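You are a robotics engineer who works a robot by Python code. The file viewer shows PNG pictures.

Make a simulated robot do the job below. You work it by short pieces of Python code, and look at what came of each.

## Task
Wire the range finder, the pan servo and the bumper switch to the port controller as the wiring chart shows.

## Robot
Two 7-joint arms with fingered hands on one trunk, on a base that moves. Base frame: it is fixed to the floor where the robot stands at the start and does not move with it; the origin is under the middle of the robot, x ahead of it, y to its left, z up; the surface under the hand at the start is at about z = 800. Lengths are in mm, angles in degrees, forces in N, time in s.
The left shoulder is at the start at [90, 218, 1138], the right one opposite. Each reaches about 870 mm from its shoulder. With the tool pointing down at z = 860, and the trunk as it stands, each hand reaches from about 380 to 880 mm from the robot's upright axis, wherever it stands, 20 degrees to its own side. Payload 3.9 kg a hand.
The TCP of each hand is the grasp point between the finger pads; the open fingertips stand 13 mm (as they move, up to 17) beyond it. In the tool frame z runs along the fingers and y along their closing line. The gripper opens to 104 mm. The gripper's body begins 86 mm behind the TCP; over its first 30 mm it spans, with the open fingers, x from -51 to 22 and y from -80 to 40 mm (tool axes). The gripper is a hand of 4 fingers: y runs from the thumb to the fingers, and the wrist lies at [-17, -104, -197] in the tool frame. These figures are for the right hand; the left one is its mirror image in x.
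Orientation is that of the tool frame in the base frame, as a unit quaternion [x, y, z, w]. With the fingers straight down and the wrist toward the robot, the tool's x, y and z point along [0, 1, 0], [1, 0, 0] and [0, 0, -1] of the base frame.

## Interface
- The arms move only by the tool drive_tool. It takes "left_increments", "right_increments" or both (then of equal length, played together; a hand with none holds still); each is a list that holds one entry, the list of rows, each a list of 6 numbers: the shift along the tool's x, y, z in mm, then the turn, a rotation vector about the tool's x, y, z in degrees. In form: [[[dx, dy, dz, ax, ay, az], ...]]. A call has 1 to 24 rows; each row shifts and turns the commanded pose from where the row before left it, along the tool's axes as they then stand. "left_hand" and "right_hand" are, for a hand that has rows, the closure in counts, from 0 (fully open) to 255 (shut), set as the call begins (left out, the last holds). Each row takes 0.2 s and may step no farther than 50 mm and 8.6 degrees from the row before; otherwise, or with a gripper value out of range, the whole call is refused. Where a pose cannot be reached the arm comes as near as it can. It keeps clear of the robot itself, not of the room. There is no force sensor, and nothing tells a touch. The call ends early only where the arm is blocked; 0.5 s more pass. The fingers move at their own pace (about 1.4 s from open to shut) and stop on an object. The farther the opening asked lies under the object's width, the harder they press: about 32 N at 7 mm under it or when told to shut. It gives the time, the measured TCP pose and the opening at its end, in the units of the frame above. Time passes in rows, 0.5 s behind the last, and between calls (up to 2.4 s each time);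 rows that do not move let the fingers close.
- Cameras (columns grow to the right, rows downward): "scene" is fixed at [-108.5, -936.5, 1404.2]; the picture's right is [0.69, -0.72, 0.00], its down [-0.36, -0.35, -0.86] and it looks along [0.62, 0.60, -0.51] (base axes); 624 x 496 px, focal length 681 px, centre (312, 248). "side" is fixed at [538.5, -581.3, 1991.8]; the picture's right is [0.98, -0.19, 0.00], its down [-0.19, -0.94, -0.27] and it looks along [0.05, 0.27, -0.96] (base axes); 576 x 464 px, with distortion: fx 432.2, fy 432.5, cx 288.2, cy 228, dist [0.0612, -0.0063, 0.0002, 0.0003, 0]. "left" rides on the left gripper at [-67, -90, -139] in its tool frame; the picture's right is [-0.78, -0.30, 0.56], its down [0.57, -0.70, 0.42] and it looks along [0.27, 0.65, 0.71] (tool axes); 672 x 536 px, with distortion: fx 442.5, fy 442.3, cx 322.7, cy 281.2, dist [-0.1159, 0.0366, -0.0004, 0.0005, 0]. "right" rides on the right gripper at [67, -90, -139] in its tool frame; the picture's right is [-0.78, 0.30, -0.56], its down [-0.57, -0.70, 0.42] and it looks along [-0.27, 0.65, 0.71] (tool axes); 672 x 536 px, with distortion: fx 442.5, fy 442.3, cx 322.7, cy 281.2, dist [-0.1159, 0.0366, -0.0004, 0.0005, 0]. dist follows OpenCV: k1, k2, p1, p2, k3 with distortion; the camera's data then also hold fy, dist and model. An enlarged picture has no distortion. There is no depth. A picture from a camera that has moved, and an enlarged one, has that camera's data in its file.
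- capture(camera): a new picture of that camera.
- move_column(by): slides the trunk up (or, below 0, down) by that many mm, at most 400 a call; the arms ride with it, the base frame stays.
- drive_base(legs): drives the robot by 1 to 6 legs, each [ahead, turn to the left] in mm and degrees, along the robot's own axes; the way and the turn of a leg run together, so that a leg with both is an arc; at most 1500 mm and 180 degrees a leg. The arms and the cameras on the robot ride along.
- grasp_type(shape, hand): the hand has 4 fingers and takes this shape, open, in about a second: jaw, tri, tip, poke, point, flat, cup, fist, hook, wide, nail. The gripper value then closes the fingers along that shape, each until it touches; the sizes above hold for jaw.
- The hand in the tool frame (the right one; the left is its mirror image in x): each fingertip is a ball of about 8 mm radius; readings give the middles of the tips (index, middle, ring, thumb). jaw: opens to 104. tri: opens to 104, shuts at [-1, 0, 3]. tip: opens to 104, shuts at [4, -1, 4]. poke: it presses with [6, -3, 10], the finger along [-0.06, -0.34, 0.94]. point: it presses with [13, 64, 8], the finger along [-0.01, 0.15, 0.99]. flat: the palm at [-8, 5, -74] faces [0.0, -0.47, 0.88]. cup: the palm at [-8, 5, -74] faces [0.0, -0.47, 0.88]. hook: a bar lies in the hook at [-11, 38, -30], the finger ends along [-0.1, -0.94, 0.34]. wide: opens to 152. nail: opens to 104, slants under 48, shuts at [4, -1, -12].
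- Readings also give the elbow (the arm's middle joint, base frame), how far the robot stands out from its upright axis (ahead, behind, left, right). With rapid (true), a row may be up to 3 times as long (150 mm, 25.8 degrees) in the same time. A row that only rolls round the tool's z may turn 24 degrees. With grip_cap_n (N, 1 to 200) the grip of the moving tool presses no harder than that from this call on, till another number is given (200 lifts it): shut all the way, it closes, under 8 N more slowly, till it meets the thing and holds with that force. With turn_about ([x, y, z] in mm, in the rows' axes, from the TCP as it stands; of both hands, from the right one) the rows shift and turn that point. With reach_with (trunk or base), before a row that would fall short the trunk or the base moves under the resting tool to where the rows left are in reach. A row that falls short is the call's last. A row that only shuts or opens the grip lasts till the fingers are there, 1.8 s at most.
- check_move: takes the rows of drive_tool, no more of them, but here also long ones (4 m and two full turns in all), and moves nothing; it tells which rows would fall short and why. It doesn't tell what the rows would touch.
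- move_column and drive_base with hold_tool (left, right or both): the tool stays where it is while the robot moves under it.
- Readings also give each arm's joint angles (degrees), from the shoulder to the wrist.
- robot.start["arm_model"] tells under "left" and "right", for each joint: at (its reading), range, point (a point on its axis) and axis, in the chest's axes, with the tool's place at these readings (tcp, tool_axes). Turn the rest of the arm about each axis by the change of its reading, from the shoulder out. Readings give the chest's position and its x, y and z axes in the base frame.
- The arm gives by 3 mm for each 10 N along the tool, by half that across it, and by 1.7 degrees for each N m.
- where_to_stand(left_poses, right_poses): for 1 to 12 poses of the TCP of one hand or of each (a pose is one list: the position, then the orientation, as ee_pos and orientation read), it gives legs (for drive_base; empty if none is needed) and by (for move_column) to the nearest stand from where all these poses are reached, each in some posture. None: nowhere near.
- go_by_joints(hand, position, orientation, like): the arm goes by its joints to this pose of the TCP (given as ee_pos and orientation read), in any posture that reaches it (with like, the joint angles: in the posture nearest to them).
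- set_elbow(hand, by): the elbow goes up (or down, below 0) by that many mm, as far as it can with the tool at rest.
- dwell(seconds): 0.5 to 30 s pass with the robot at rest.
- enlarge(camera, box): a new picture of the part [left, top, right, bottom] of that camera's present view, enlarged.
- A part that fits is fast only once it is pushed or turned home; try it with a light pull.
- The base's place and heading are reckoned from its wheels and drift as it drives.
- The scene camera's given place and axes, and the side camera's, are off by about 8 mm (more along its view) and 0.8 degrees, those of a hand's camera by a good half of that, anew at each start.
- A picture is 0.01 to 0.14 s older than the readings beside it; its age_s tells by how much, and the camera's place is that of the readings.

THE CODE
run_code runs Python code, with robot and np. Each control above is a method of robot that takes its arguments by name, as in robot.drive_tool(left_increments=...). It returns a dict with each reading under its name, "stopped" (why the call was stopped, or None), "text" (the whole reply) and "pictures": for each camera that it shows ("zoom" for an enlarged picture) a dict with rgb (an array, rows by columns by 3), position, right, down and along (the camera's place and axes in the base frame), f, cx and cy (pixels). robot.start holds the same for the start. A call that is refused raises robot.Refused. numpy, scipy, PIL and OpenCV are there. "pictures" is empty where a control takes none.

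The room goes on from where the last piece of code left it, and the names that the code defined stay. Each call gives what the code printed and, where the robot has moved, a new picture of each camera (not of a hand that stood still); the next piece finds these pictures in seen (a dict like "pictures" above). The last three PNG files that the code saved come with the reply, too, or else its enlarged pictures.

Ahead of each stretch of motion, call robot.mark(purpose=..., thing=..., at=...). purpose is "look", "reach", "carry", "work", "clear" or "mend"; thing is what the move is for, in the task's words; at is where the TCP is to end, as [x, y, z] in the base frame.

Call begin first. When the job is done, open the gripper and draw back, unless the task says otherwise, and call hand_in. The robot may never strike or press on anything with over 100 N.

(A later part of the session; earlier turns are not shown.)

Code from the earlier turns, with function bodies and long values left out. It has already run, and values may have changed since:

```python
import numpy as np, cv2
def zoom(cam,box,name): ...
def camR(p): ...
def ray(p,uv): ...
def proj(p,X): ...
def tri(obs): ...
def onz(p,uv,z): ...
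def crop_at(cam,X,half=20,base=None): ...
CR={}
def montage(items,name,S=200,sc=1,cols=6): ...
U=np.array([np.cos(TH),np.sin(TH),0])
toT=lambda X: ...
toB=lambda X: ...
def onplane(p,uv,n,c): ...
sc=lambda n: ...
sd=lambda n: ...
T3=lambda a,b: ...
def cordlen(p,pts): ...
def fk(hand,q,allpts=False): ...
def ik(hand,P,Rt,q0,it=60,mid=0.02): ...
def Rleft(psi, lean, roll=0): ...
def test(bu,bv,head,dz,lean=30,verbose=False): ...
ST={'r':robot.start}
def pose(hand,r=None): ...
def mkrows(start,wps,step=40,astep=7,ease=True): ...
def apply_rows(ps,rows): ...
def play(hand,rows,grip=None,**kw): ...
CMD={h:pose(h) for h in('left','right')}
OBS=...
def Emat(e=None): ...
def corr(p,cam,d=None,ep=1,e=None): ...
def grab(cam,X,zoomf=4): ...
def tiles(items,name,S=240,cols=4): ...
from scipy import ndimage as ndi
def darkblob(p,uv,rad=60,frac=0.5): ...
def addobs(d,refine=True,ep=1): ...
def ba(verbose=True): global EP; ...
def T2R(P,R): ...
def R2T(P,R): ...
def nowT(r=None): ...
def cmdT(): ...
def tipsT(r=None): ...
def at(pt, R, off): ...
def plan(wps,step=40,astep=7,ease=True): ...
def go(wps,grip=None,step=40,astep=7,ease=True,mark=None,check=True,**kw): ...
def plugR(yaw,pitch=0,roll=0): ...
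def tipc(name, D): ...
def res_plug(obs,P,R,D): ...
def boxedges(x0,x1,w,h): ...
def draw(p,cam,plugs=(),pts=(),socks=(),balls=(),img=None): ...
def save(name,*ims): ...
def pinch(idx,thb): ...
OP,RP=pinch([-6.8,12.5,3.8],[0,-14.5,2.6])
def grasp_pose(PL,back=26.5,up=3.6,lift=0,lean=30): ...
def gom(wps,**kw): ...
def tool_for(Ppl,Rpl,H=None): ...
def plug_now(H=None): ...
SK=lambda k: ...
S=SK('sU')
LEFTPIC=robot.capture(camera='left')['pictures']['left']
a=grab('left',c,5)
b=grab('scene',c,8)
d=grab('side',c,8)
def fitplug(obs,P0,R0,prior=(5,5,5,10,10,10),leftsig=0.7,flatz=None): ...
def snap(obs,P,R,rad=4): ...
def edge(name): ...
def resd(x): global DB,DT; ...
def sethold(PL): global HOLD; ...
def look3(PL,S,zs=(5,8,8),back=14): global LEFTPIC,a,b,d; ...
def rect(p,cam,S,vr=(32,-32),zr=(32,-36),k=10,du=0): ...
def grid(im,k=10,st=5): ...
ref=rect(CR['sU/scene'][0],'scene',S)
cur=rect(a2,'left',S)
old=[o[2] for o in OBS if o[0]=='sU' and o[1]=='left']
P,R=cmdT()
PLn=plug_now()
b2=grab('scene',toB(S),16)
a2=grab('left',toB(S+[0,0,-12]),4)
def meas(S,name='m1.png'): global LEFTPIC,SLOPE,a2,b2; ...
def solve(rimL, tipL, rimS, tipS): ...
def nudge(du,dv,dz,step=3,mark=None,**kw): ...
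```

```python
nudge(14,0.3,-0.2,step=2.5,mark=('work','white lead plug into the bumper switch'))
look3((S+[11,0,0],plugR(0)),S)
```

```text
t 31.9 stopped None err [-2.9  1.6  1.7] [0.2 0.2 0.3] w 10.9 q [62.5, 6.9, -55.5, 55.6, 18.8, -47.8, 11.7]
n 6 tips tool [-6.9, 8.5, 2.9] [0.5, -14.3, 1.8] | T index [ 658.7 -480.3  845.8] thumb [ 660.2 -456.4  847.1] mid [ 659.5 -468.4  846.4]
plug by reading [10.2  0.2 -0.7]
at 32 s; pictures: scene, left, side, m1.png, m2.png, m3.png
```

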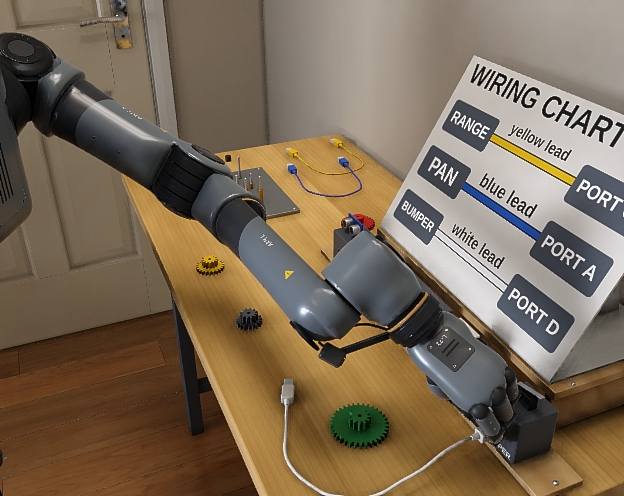

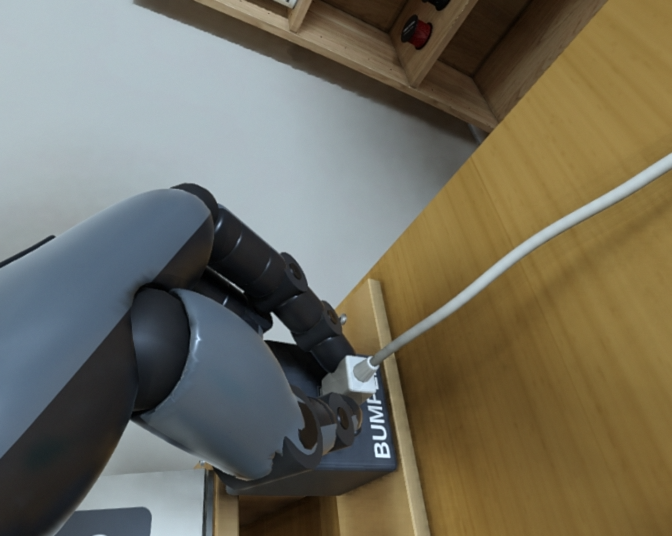

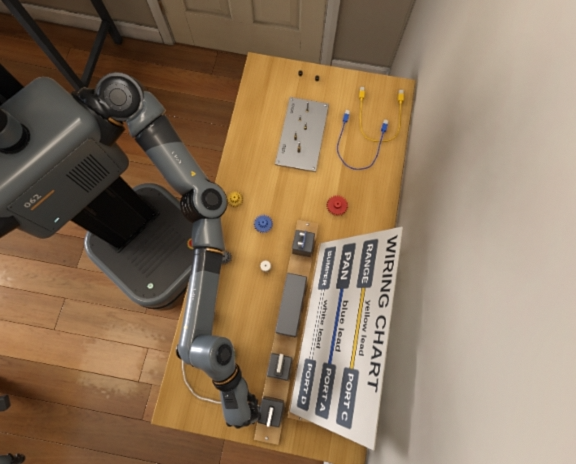

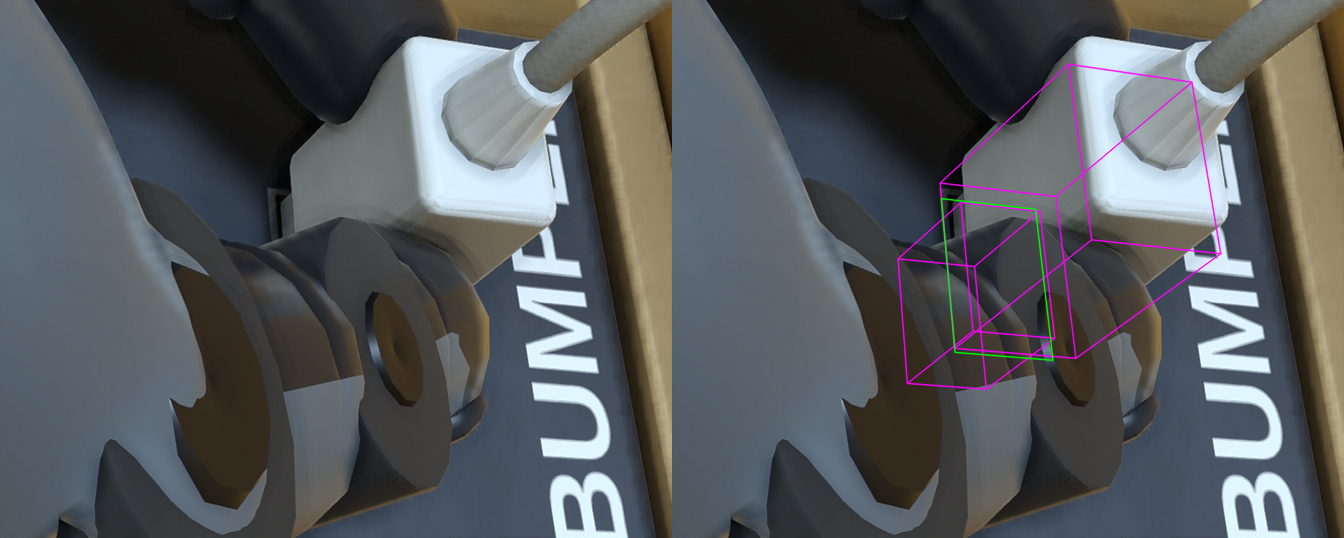

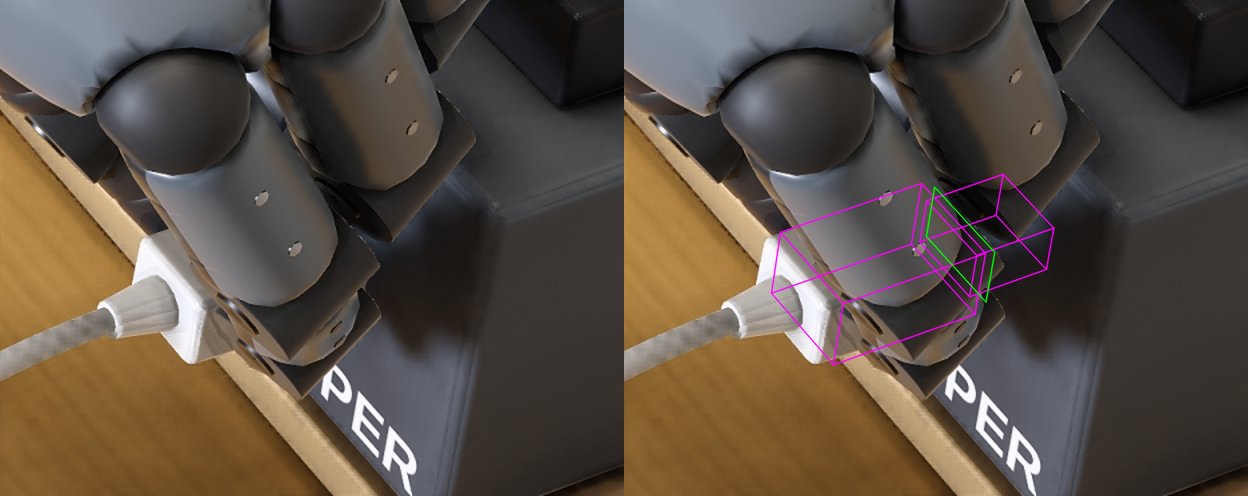

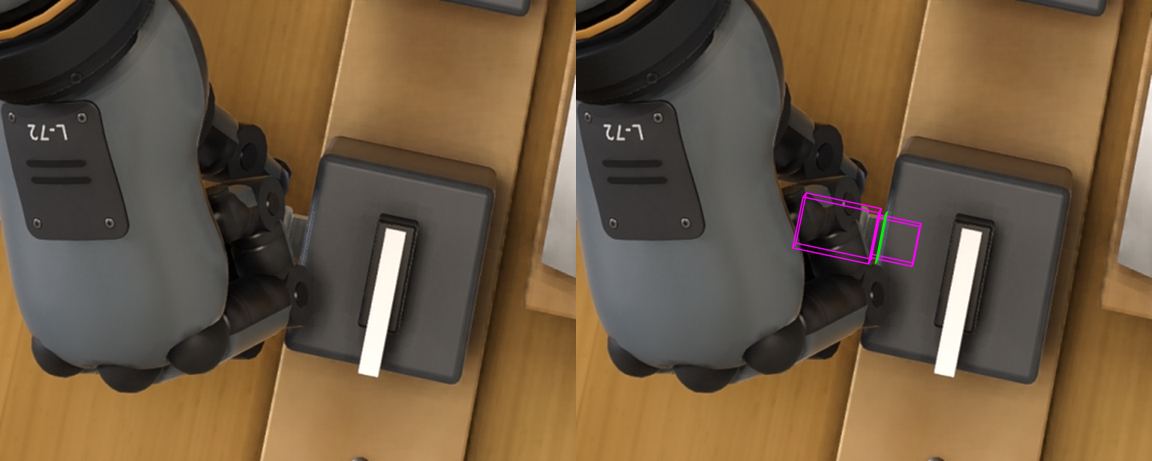

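```python
def depth(S,cam='scene',names=('BrL','Brb'),p=None):
    p=p or grab(cam,toB(S+[-20,0,0]),8); q=corr(p,cam); im=[ndi.gaussian_filter(p['rgb'][...,i].astype(float),1.0) for i in range(3)]
    G=np.sqrt(sum(ndi.sobel(I,0)**2+ndi.sobel(I,1)**2 for I in im)); us=np.arange(2,16,0.1); out=[]
    for n in names:
        e,dr,r,nn=edge(n); sc_=[]
        for u_ in us:
            X=S+[u_,0,0]+e+nn*r*0.7+np.linspace(-4,4,17)[:,None]*dr; uv=proj(q,toB(X)); sc_.append(ndi.map_coordinates(G,[uv[:,1],uv[:,0]],order=1).mean())
        out.append(round(float(us[np.argmax(sc_)]),1))
    print('depth by',names,out); return out
depth(S)
nudge(7,0,-0.3,step=2,grip_cap_n=200)
depth(S)
look3((S+[13,0,0],plugR(0)),S)
```

```text
depth by ('BrL', 'Brb') [7.6, 7.8]
t 33.1 stopped None err [-8.7  3.1  2.7] [0.1 0.6 0.1] w 9.5 q [62.9, 6.7, -55.3, 54.5, 19.6, -47.1, 11.2]
n 4 tips tool [-6.9, 8.5, 2.9] [0.9, -14.7, 1.3] | T index [ 659.7 -481.2  846.6] thumb [ 661.3 -456.8  848.3] mid [ 660.5 -469.   847.4]
plug by reading [11.1 -0.8 -0.1]
depth by ('BrL', 'Brb') [8.8, 9.0]
at 33 s; pictures: scene, side, m1.png, m2.png, m3.png
```

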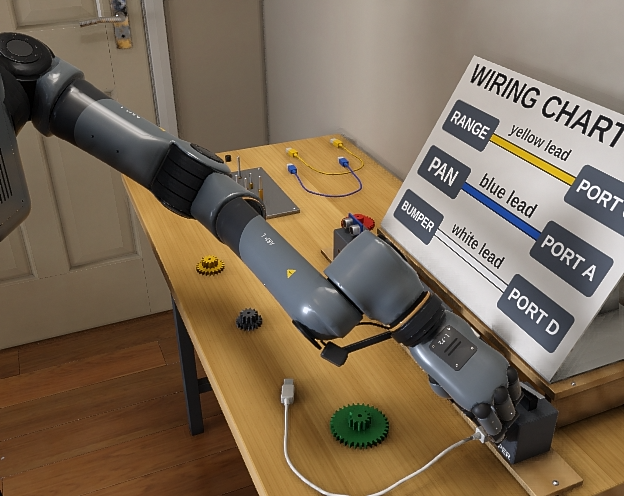

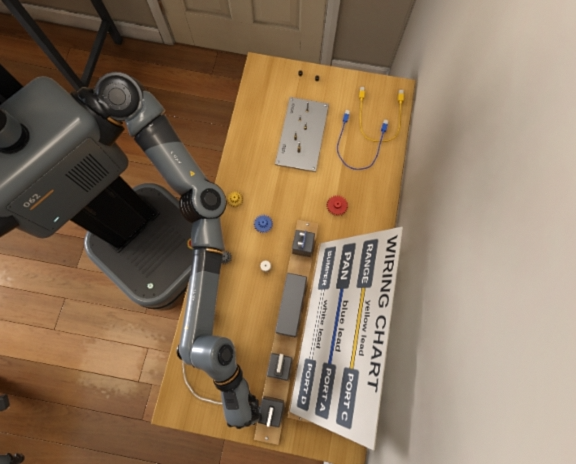

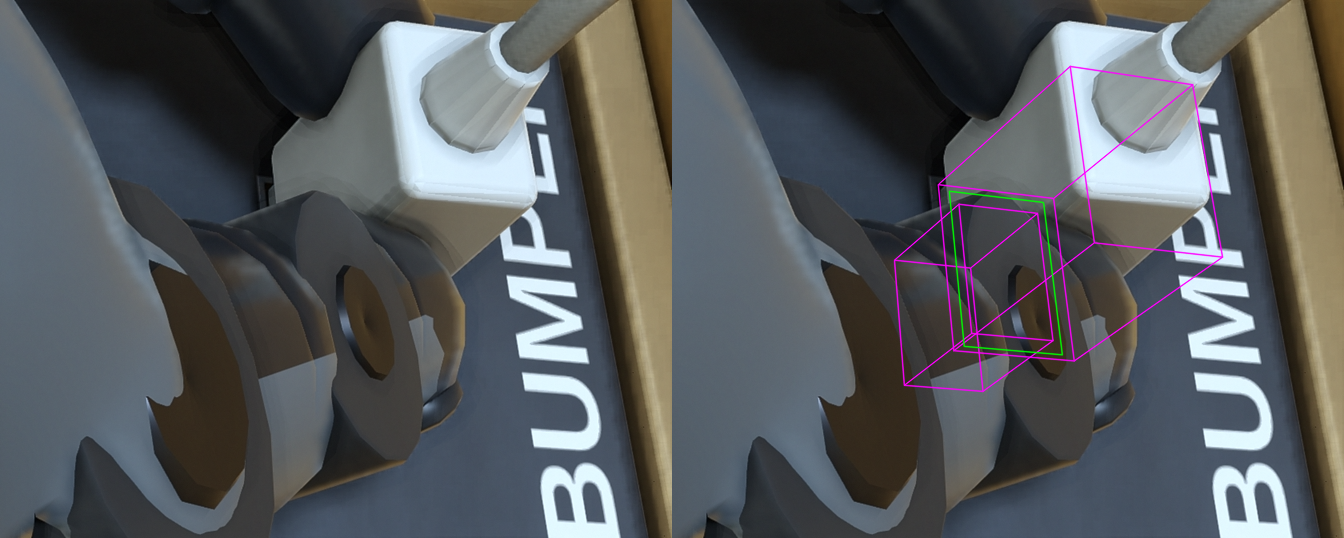

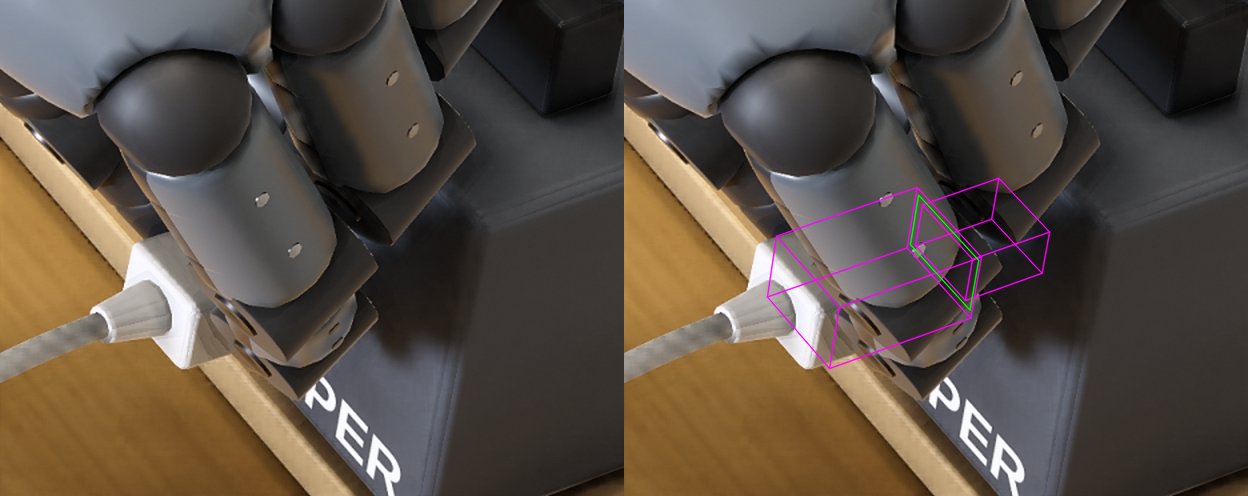

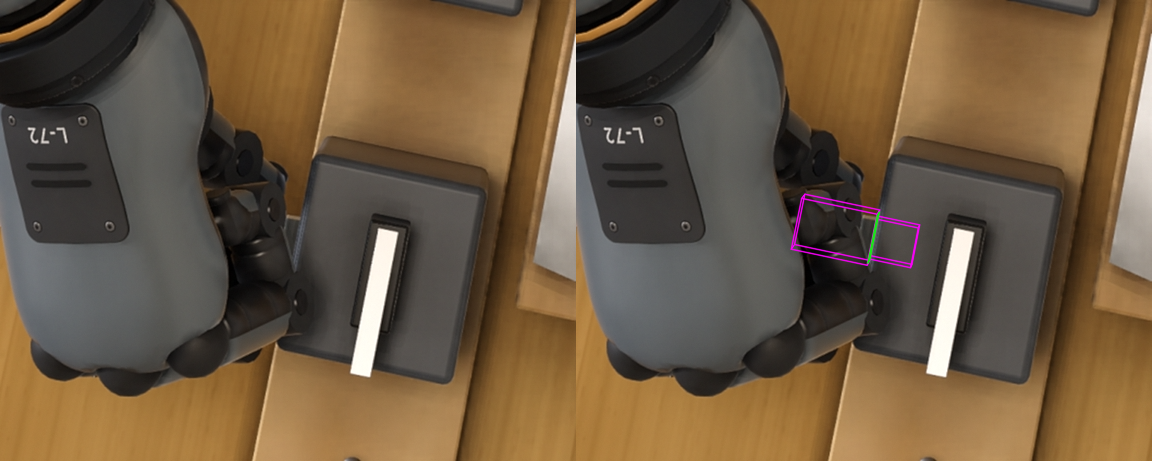

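```python
ob=[('left',a,{'BtR':[(285,135),(298,122),(345,70),(372,35)],'Bft':[(272,165),(274,195)],'BrR':[(405,21),(480,30)],'Brb':[(531,130),(536,185)],'BbL':[(520,219),(470,258)]}),
('scene',b,{'BrL':[(131,258),(126,275)],'BtL':[(145,238),(165,232)],'Brb':[(165,343),(176,360)],'BbR':[(200,365),(222,357)]})]
PL0=(S+[9,0,0],plugR(0))
PLf=fitplug(snap(ob,*PL0),*PL0,prior=(5,0.5,0.4,10,10,10),leftsig=1.5); print(PLf[0]-S)
b3=grab('scene',toB(S+[-5,-15,20]),12)
g=lambda im,k=0.55:np.clip(255*(im/255.)**k,0,255).astype('u1')
a3=grab('left',toB(S+[-5,-15,15]),3)
save('m1.png',g(b3['rgb']),g(a3['rgb']))
save('m2.png',draw(b,'scene',[PLf],socks=[S]),grid(g(rect(a,'left',S))))
```

```text
P [683.84, -468.06, 839.73] yaw,pitchup,roll 1.7 -2.7 0.7 leftoff [-0.59, 1.25, -1.05] sd [0.32, 0.39, 0.37, 1.02, 0.52, 0.49]
res [('le:BtR', np.float64(-3.9))]
[8.2 0.  0.1]
at 33 s; pictures: m1.png, m2.png
```

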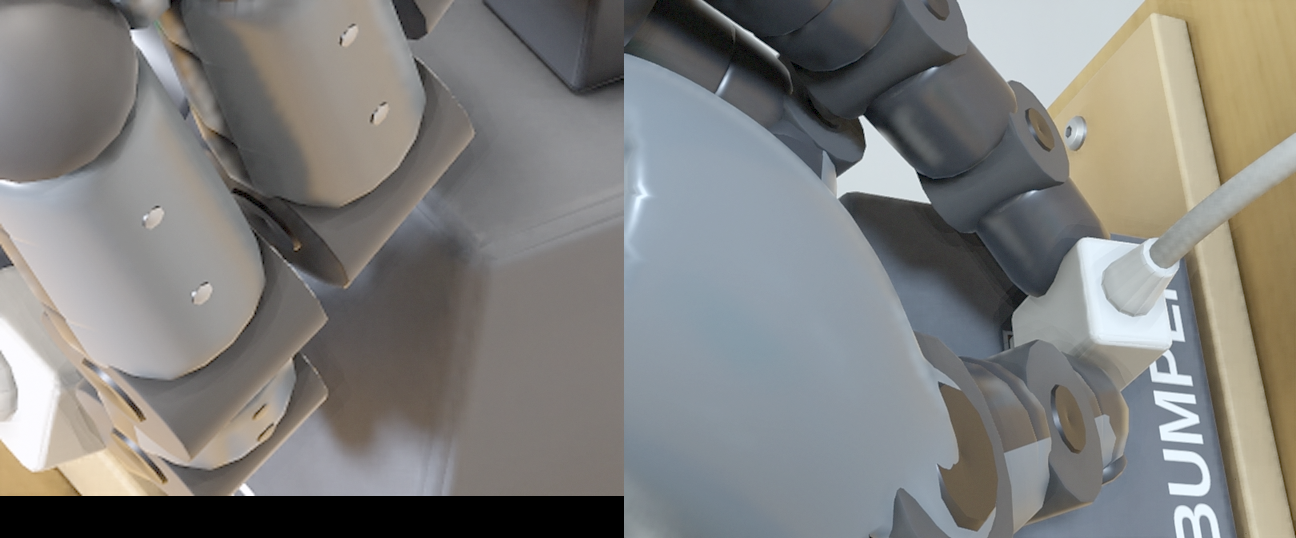

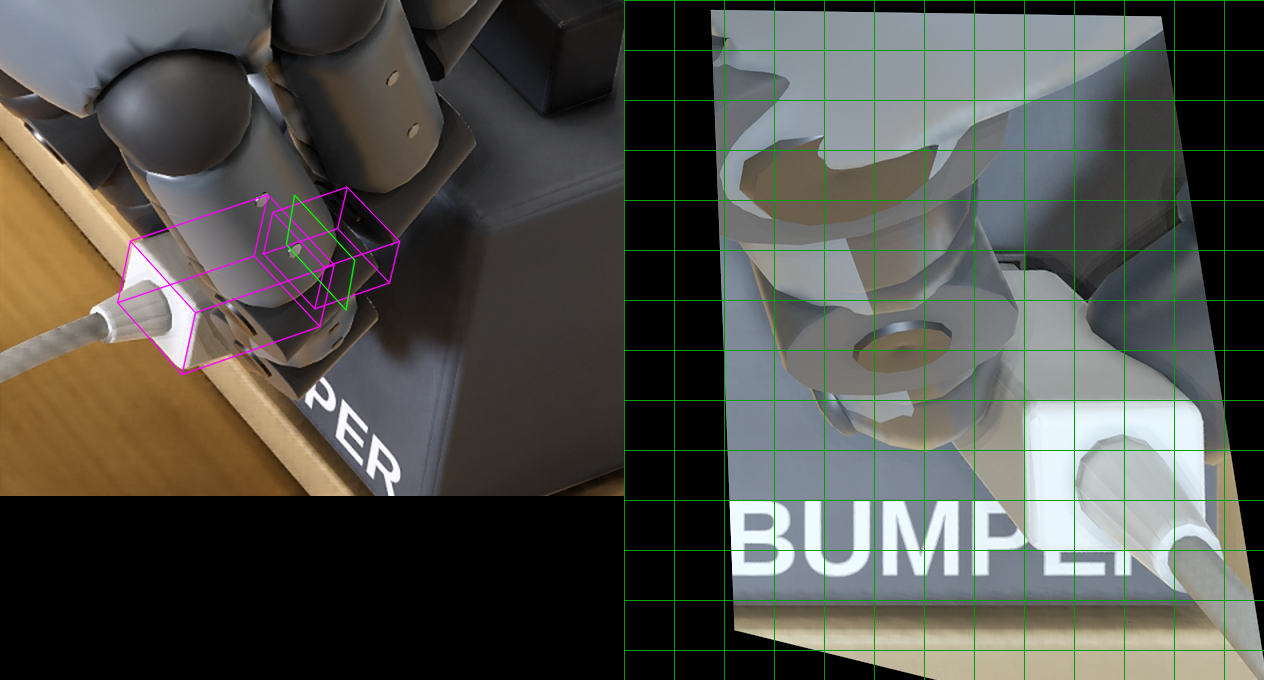

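```python
nudge(-3.5,0.7,-3.8,step=2,mark=('work','white lead plug into the bumper switch'))
depth(S)
look3((S+[9,0,0],plugR(0)),S)
```

```text
t 33.9 stopped None err [-4.9  1.6  4.1] [0.  0.2 0.2] w 9.4 q [62.3, 6.9, -55.4, 55.2, 18.5, -47.1, 11.8]
n 3 tips tool [-7.3, 7.1, 2.9] [2.4, -15.7, 1.9] | T index [ 659.7 -479.1  843.7] thumb [ 663.3 -454.7  846. ] mid [ 661.5 -466.9  844.8]
plug by reading [11.8  0.  -2.3]
depth by ('BrL', 'Brb') [8.4, 9.0]
at 34 s; pictures: scene, side, m1.png, m2.png, m3.png
```

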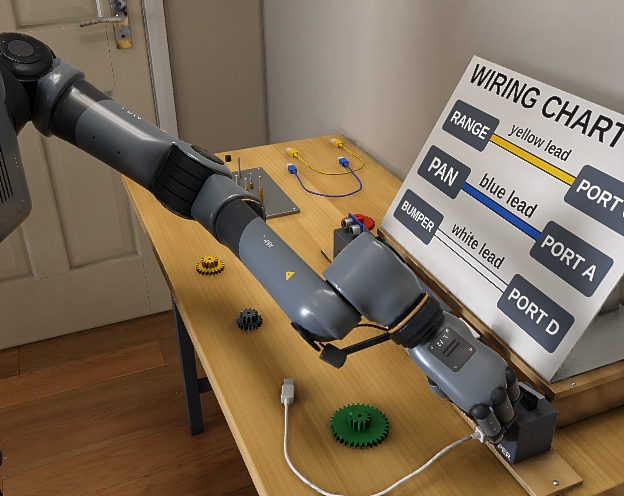

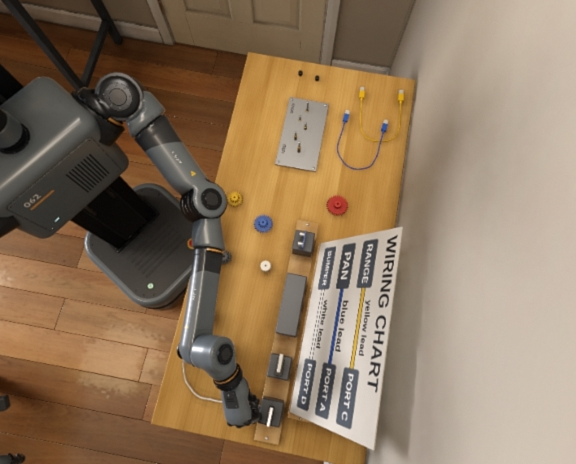

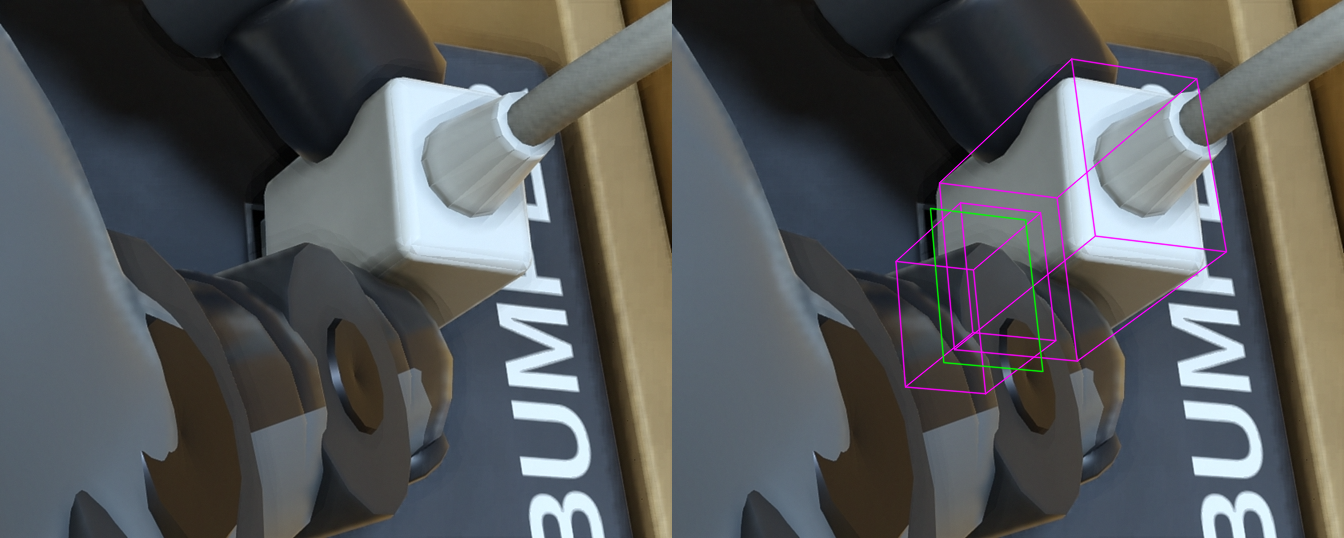

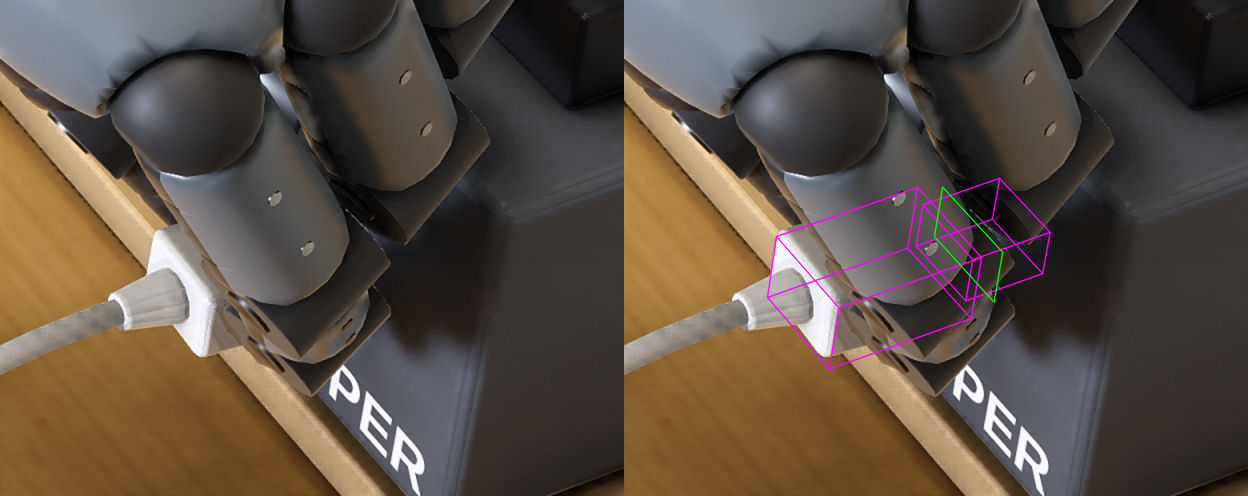

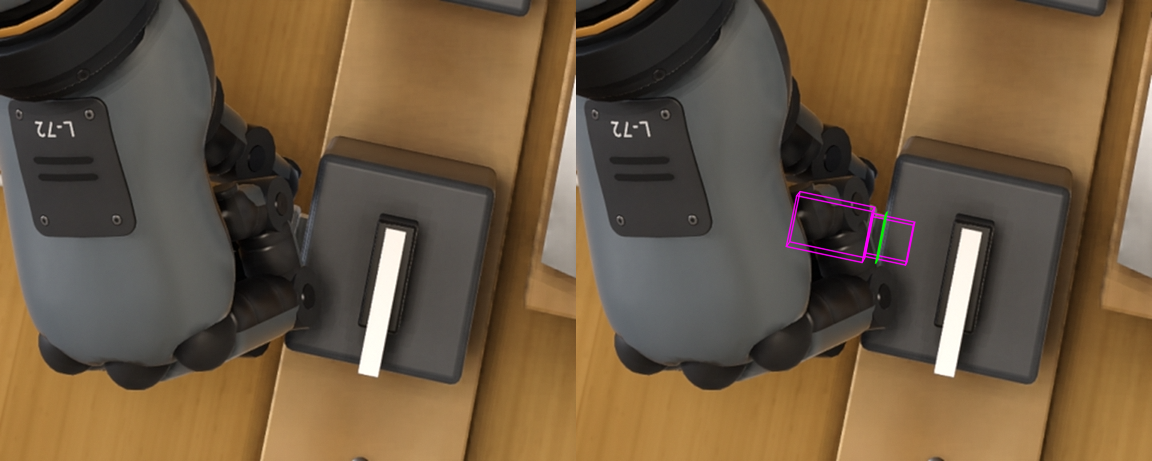

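```python
print(ST['r']['left_fingertips'])
A3=corr(a3,'left');B3=corr(b3,'scene')
for n,ua,ub in [('mid PIP rear hub',(213,138),(275,222)),('idx DIP rear hub',(417,128),(138,455)),('idx PIP rear hub',(313,5),(112,392))]:
    X,e=tri([(A3,ua),(B3,ub)]); print(n,toT(X)-S,e)
ob=[('left',a,{'BtR':[(278,172),(292,160),(355,115),(380,88)],'Bft':[(264,205),(266,240)],'BrR':[(410,79),(480,90)],'Brb':[(525,200),(530,250)],'BbL':[(515,283),(460,316)]}),
('scene',b,{'BrL':[(152,245),(149,265)],'BtL':[(162,230),(172,226)],'Brb':[(183,335),(194,349)],'BbR':[(214,355),(235,347)]})]
PL0=(S+[9,0,0],plugR(0))
PLf=fitplug(snap(ob,*PL0),*PL0,prior=(5,0.5,0.4,10,10,10),leftsig=1.5); print(PLf[0]-S)
# box top edge height
print(toT(onplane(corr(b,'scene'),(497,212),U,S[0]+1))-S)
b3=grab('scene',toB(S+[-5,-15,20]),12); a3=grab('left',toB(S+[-5,-25,30]),5); d3=grab('side',toB(S+[-5,-10,20]),12)
save('m1.png',g(b3['rgb']),g(a3['rgb']),g(d3['rgb'],0.7))
```

```text
[[-7.3, 7.1, 2.9], [11.8, -2.3, -56.9], [30.0, -4.0, -63.9], [2.4, -15.7, 1.9]]
mid PIP rear hub [-19.2 -23.6  38.7] [0.6, 0.6]
idx DIP rear hub [-30.1 -23.4  14.1] [0.3, 0.3]
idx PIP rear hub [-41.2 -31.1  33.7] [0.4, 0.4]
P [684.96, -468.1, 839.67] yaw,pitchup,roll -2.2 0.2 1.5 leftoff [-0.43, 0.4, -0.77] sd [0.29, 0.38, 0.36, 1.08, 0.58, 0.46]
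res [('le:BtR', np.float64(-3.8)), ('le:BrR', np.float64(3.0))]
[ 9.3 -0.   0. ]
[  1.  -26.3  29.3]
at 34 s; pictures: m1.png
```

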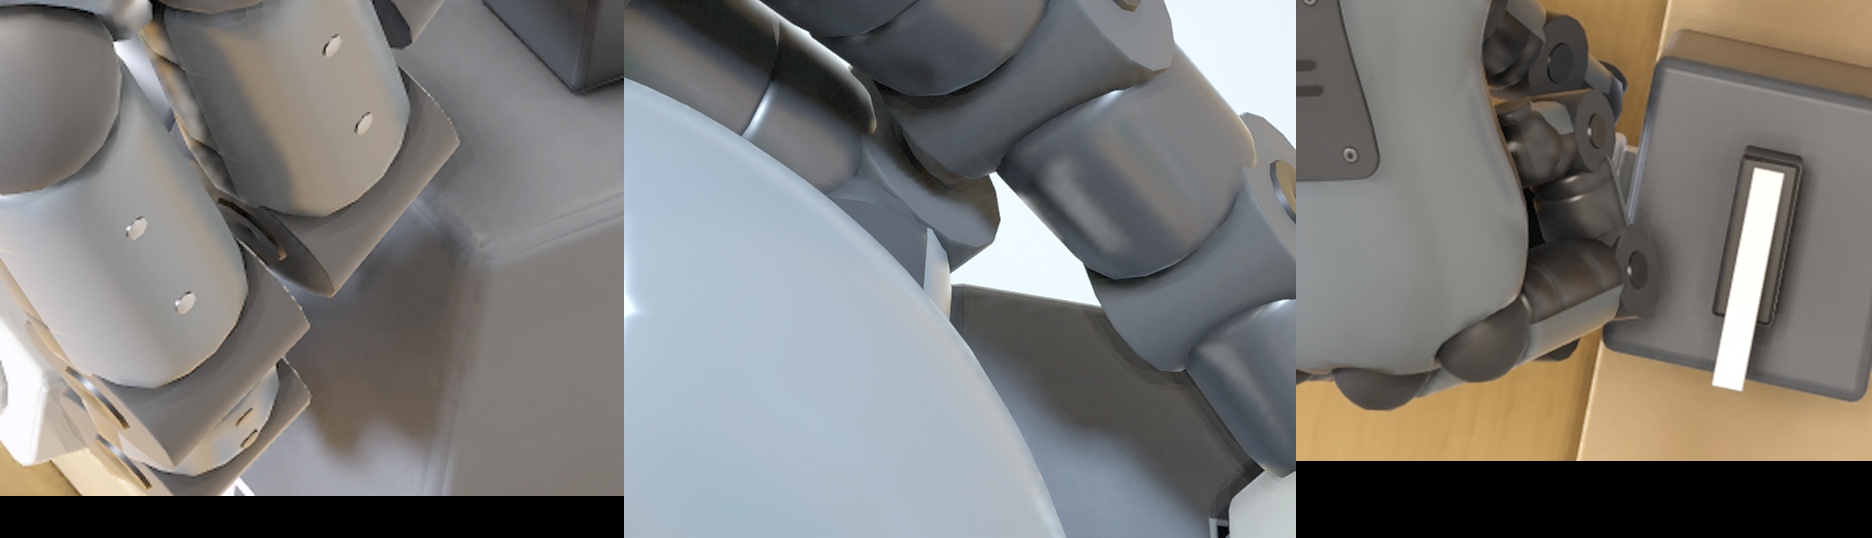

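```python
nudge(-11.5,-0.7,3.8,step=3,mark=('work','white lead plug in the bumper switch: light pull'))
depth(S)
look3((S+[9,0,0],plugR(0)),S)
```

```text
t 35.2 stopped None err [ 3.2 -1.7 -1.4] [-0.1  0.1  0.2] w 9.1 q [61.7, 7.2, -55.3, 56.8, 17.5, -47.9, 12.3]
n 5 tips tool [-6.7, 8.7, 3.0] [3.4, -15.7, 2.1] | T index [ 657.8 -481.2  842.5] thumb [ 661.5 -455.1  844.5] mid [ 659.7 -468.1  843.5]
plug by reading [ 9.1 -0.6 -4. ]
depth by ('BrL', 'Brb') [8.2, 8.8]
at 35 s; pictures: scene, side, m1.png, m2.png, m3.png
```

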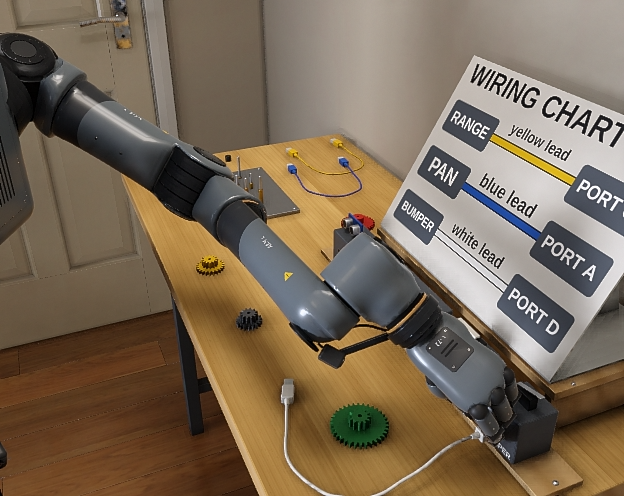

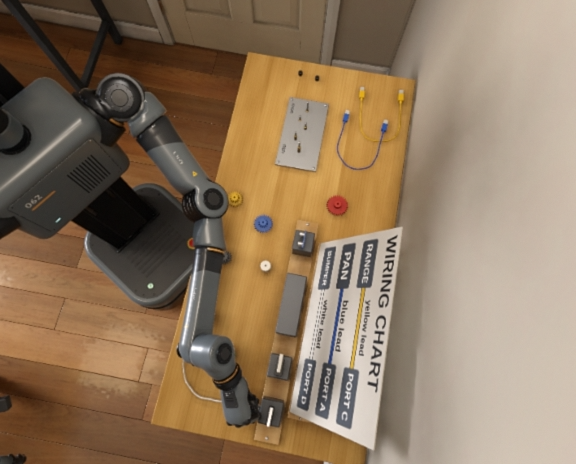

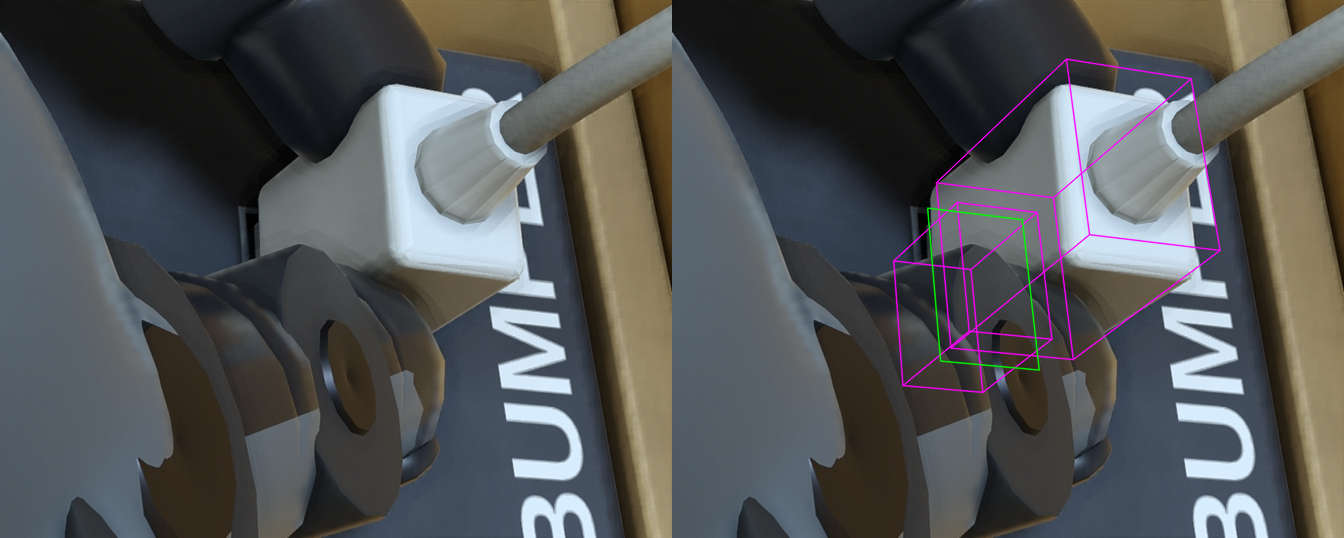

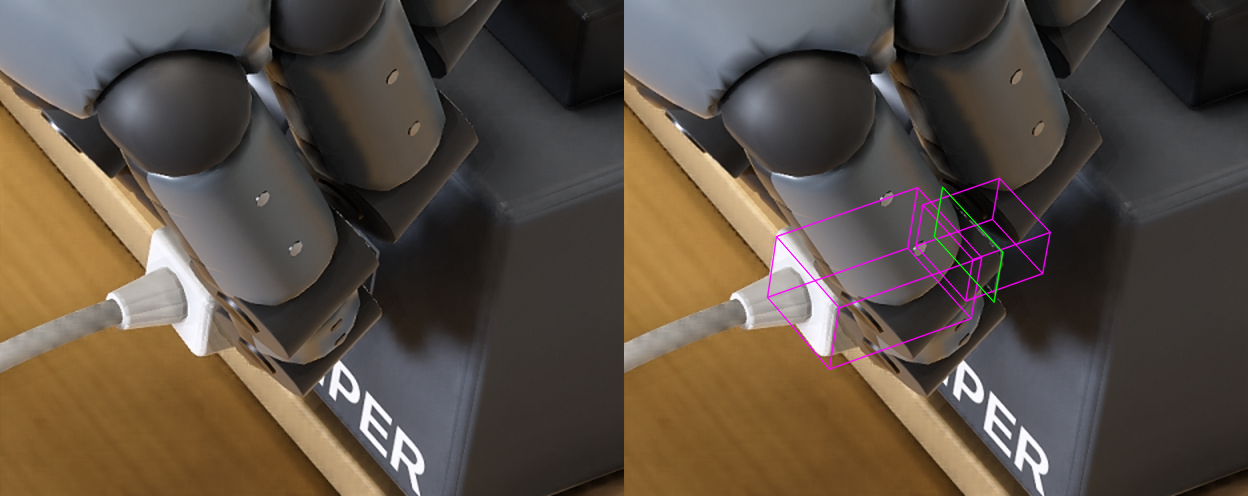

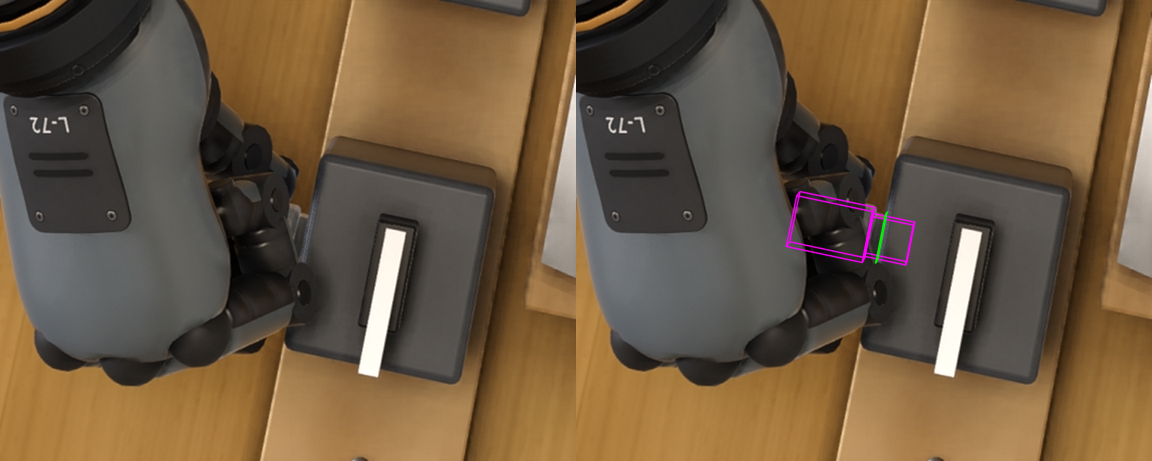

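```python
X=onz(corr(seen['scene'],'scene'),(288,392),806); print(toT(X))
b=grab('scene',X,10); d=grab('side',X,10)
save('m1.png',b['rgb'],d['rgb'])
```

```text
[ 491.4 -280.4  806. ]
at 35 s; pictures: m1.png
```

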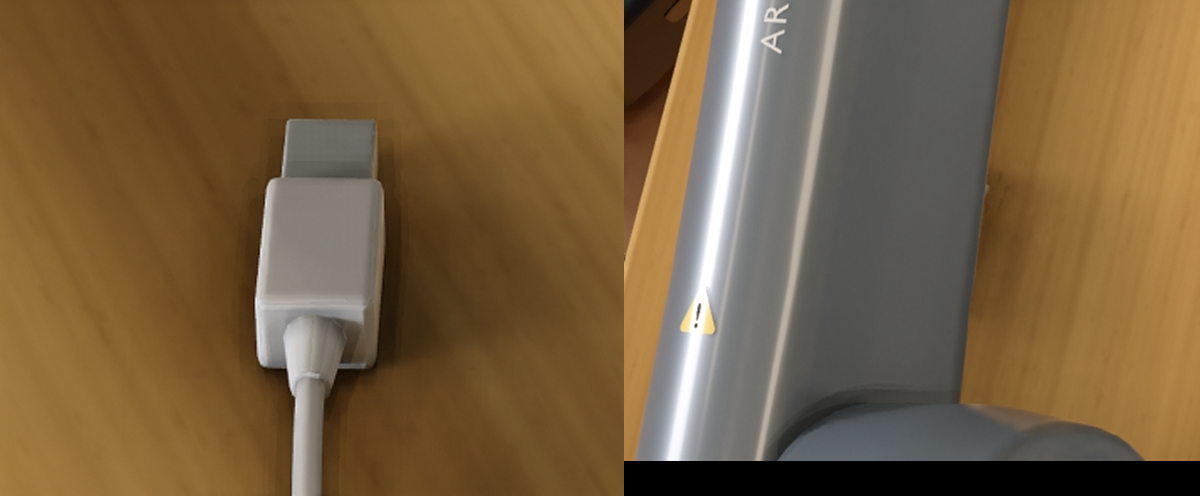

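```python
ZP=806.2
def fit_flat(ob,P0,yaw0):
    PL=(np.array([P0[0],P0[1],ZP]),plugR(yaw0))
    PL=fitplug(ob,*PL,prior=(20,20,0.3,0.5,0.5,30),leftsig=1.2)
    return fitplug(snap(ob,*PL),*PL,prior=(20,20,0.3,0.5,0.5,30),leftsig=1.2)
ob=[('scene',b,{'Tft':[(295,119),(368,120)],'TtL':[(285,135),(282,170)],'BtL':[(265,200),(257,290)],'Brb':[(268,368),(360,369)],'BbR':[(384,250),(379,350)],'BrL':[(256,320),(258,355)]})]
W1=fit_flat(ob,(500,-258),68)
save('m1.png',draw(b,'scene',[W1]))
robot.mark(purpose='clear',thing='white lead plug in the bumper switch',at=[float(x) for x in (CMD['left'][0]+toB([-12,0,40])).round()])
nudge(3,0,-1.2,step=4,grip=182)
P,R=cmdT()
wps=[(P+[-10,0,25],R),at((590,-400,900),Rleft(20,30)@RP.T,OP),grasp_pose(W1,up=4,lift=22)]
rows=plan(wps); print(len(rows),robot.check_move(left_increments=[rows])['text'])
```

```text
P [500.12, -261.36, 806.21] yaw,pitchup,roll 65.6 -0.1 -0.1 leftoff [0.0, 0.0, 0.0] sd [0.2, 0.38, 0.3, 0.4, 0.44, 0.36]
res [('sc:BbR', np.float64(1.5))]
P [500.14, -261.27, 806.21] yaw,pitchup,roll 65.4 -0.2 -0.2 leftoff [0.0, 0.0, 0.0] sd [0.2, 0.38, 0.3, 0.4, 0.44, 0.35]
res []
t 35.9 stopped None err [-1.   0.1  1.1] [-0.1  0.2  0. ] w 13.3 q [61.8, 7.3, -55.3, 56.8, 18.0, -47.9, 11.8]
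n 1 tips tool [-8.0, 10.3, 3.5] [3.3, -16.6, 2.1] | T index [ 655.7 -483.   842.9] thumb [ 659.8 -454.2  845.7] mid [ 657.7 -468.6  844.3]
plug by reading [ 7.6 -0.7 -2.7]
11 every row is in reach
left fingertips at the last pose, as now bent (base frame): [[348.0, -465.0, 832.0], [323.0, -462.0, 892.0], [327.0, -448.0, 907.0], [330.0, -440.0, 835.0]]
at 36 s; pictures: scene, left, side, m1.png
```

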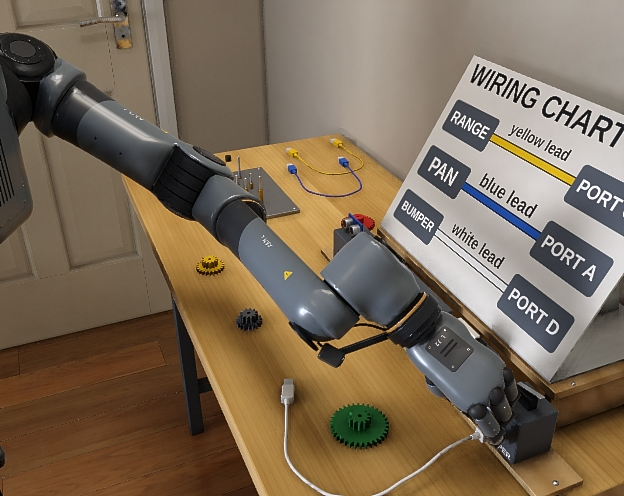

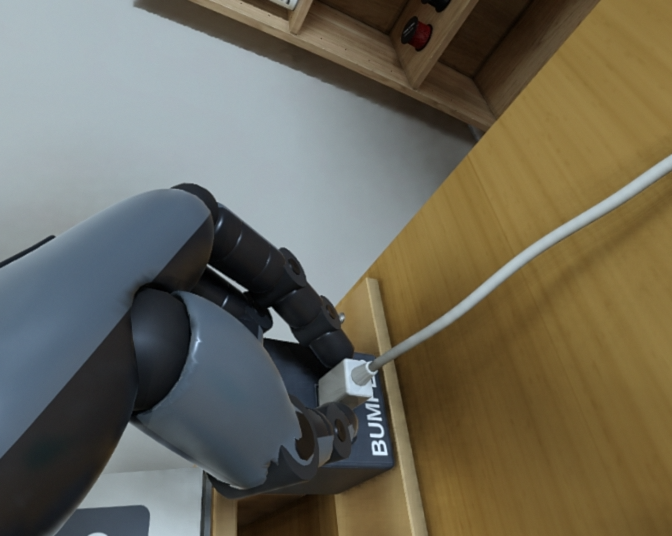

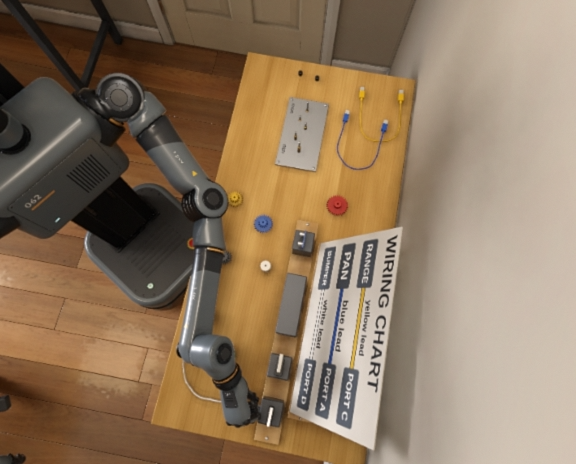

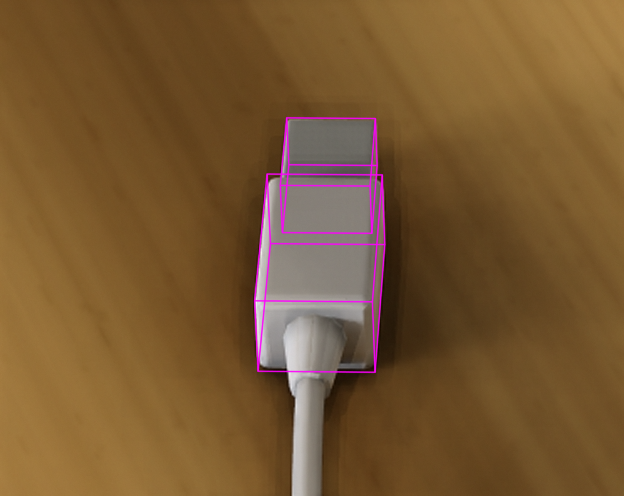

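```python
r=go(wps,mark=('reach','white lead, second plug'))
LEFTPIC=robot.capture(camera='left')['pictures']['left']
a=grab('left',toB(W1[0]-22*W1[1][:,0]),4)
save('m1.png',a['rgb'],draw(a,'left',[W1],balls=tipsT()[[0,3]]))
b=grab('scene',toB(S+[-12,0,0]),10); d=grab('side',toB(S+[-12,0,0]),10)
PLs=(S+[9,0,0],plugR(0))
save('m2.png',b['rgb'],draw(b,'scene',[PLs],socks=[S])); save('m3.png',d['rgb'],draw(d,'side',[PLs],socks=[S]))
```

```text
t 40.3 stopped None err [ 2.3 -0.3 -0.9] [-0.2 -0.1 -0. ] w 31.2 q [109.0, 12.3, -114.5, 99.8, 75.6, -92.5, 119.5]
n 11 tips tool [-9.2, 22.0, 3.9] [-0.2, -24.9, 3.1] | T index [ 512.8 -294.8  831.7] thumb [ 468.8 -276.5  829.1] mid [ 490.8 -285.6  830.4]
at 40 s; pictures: scene, left, side, m1.png, m2.png, m3.png
```

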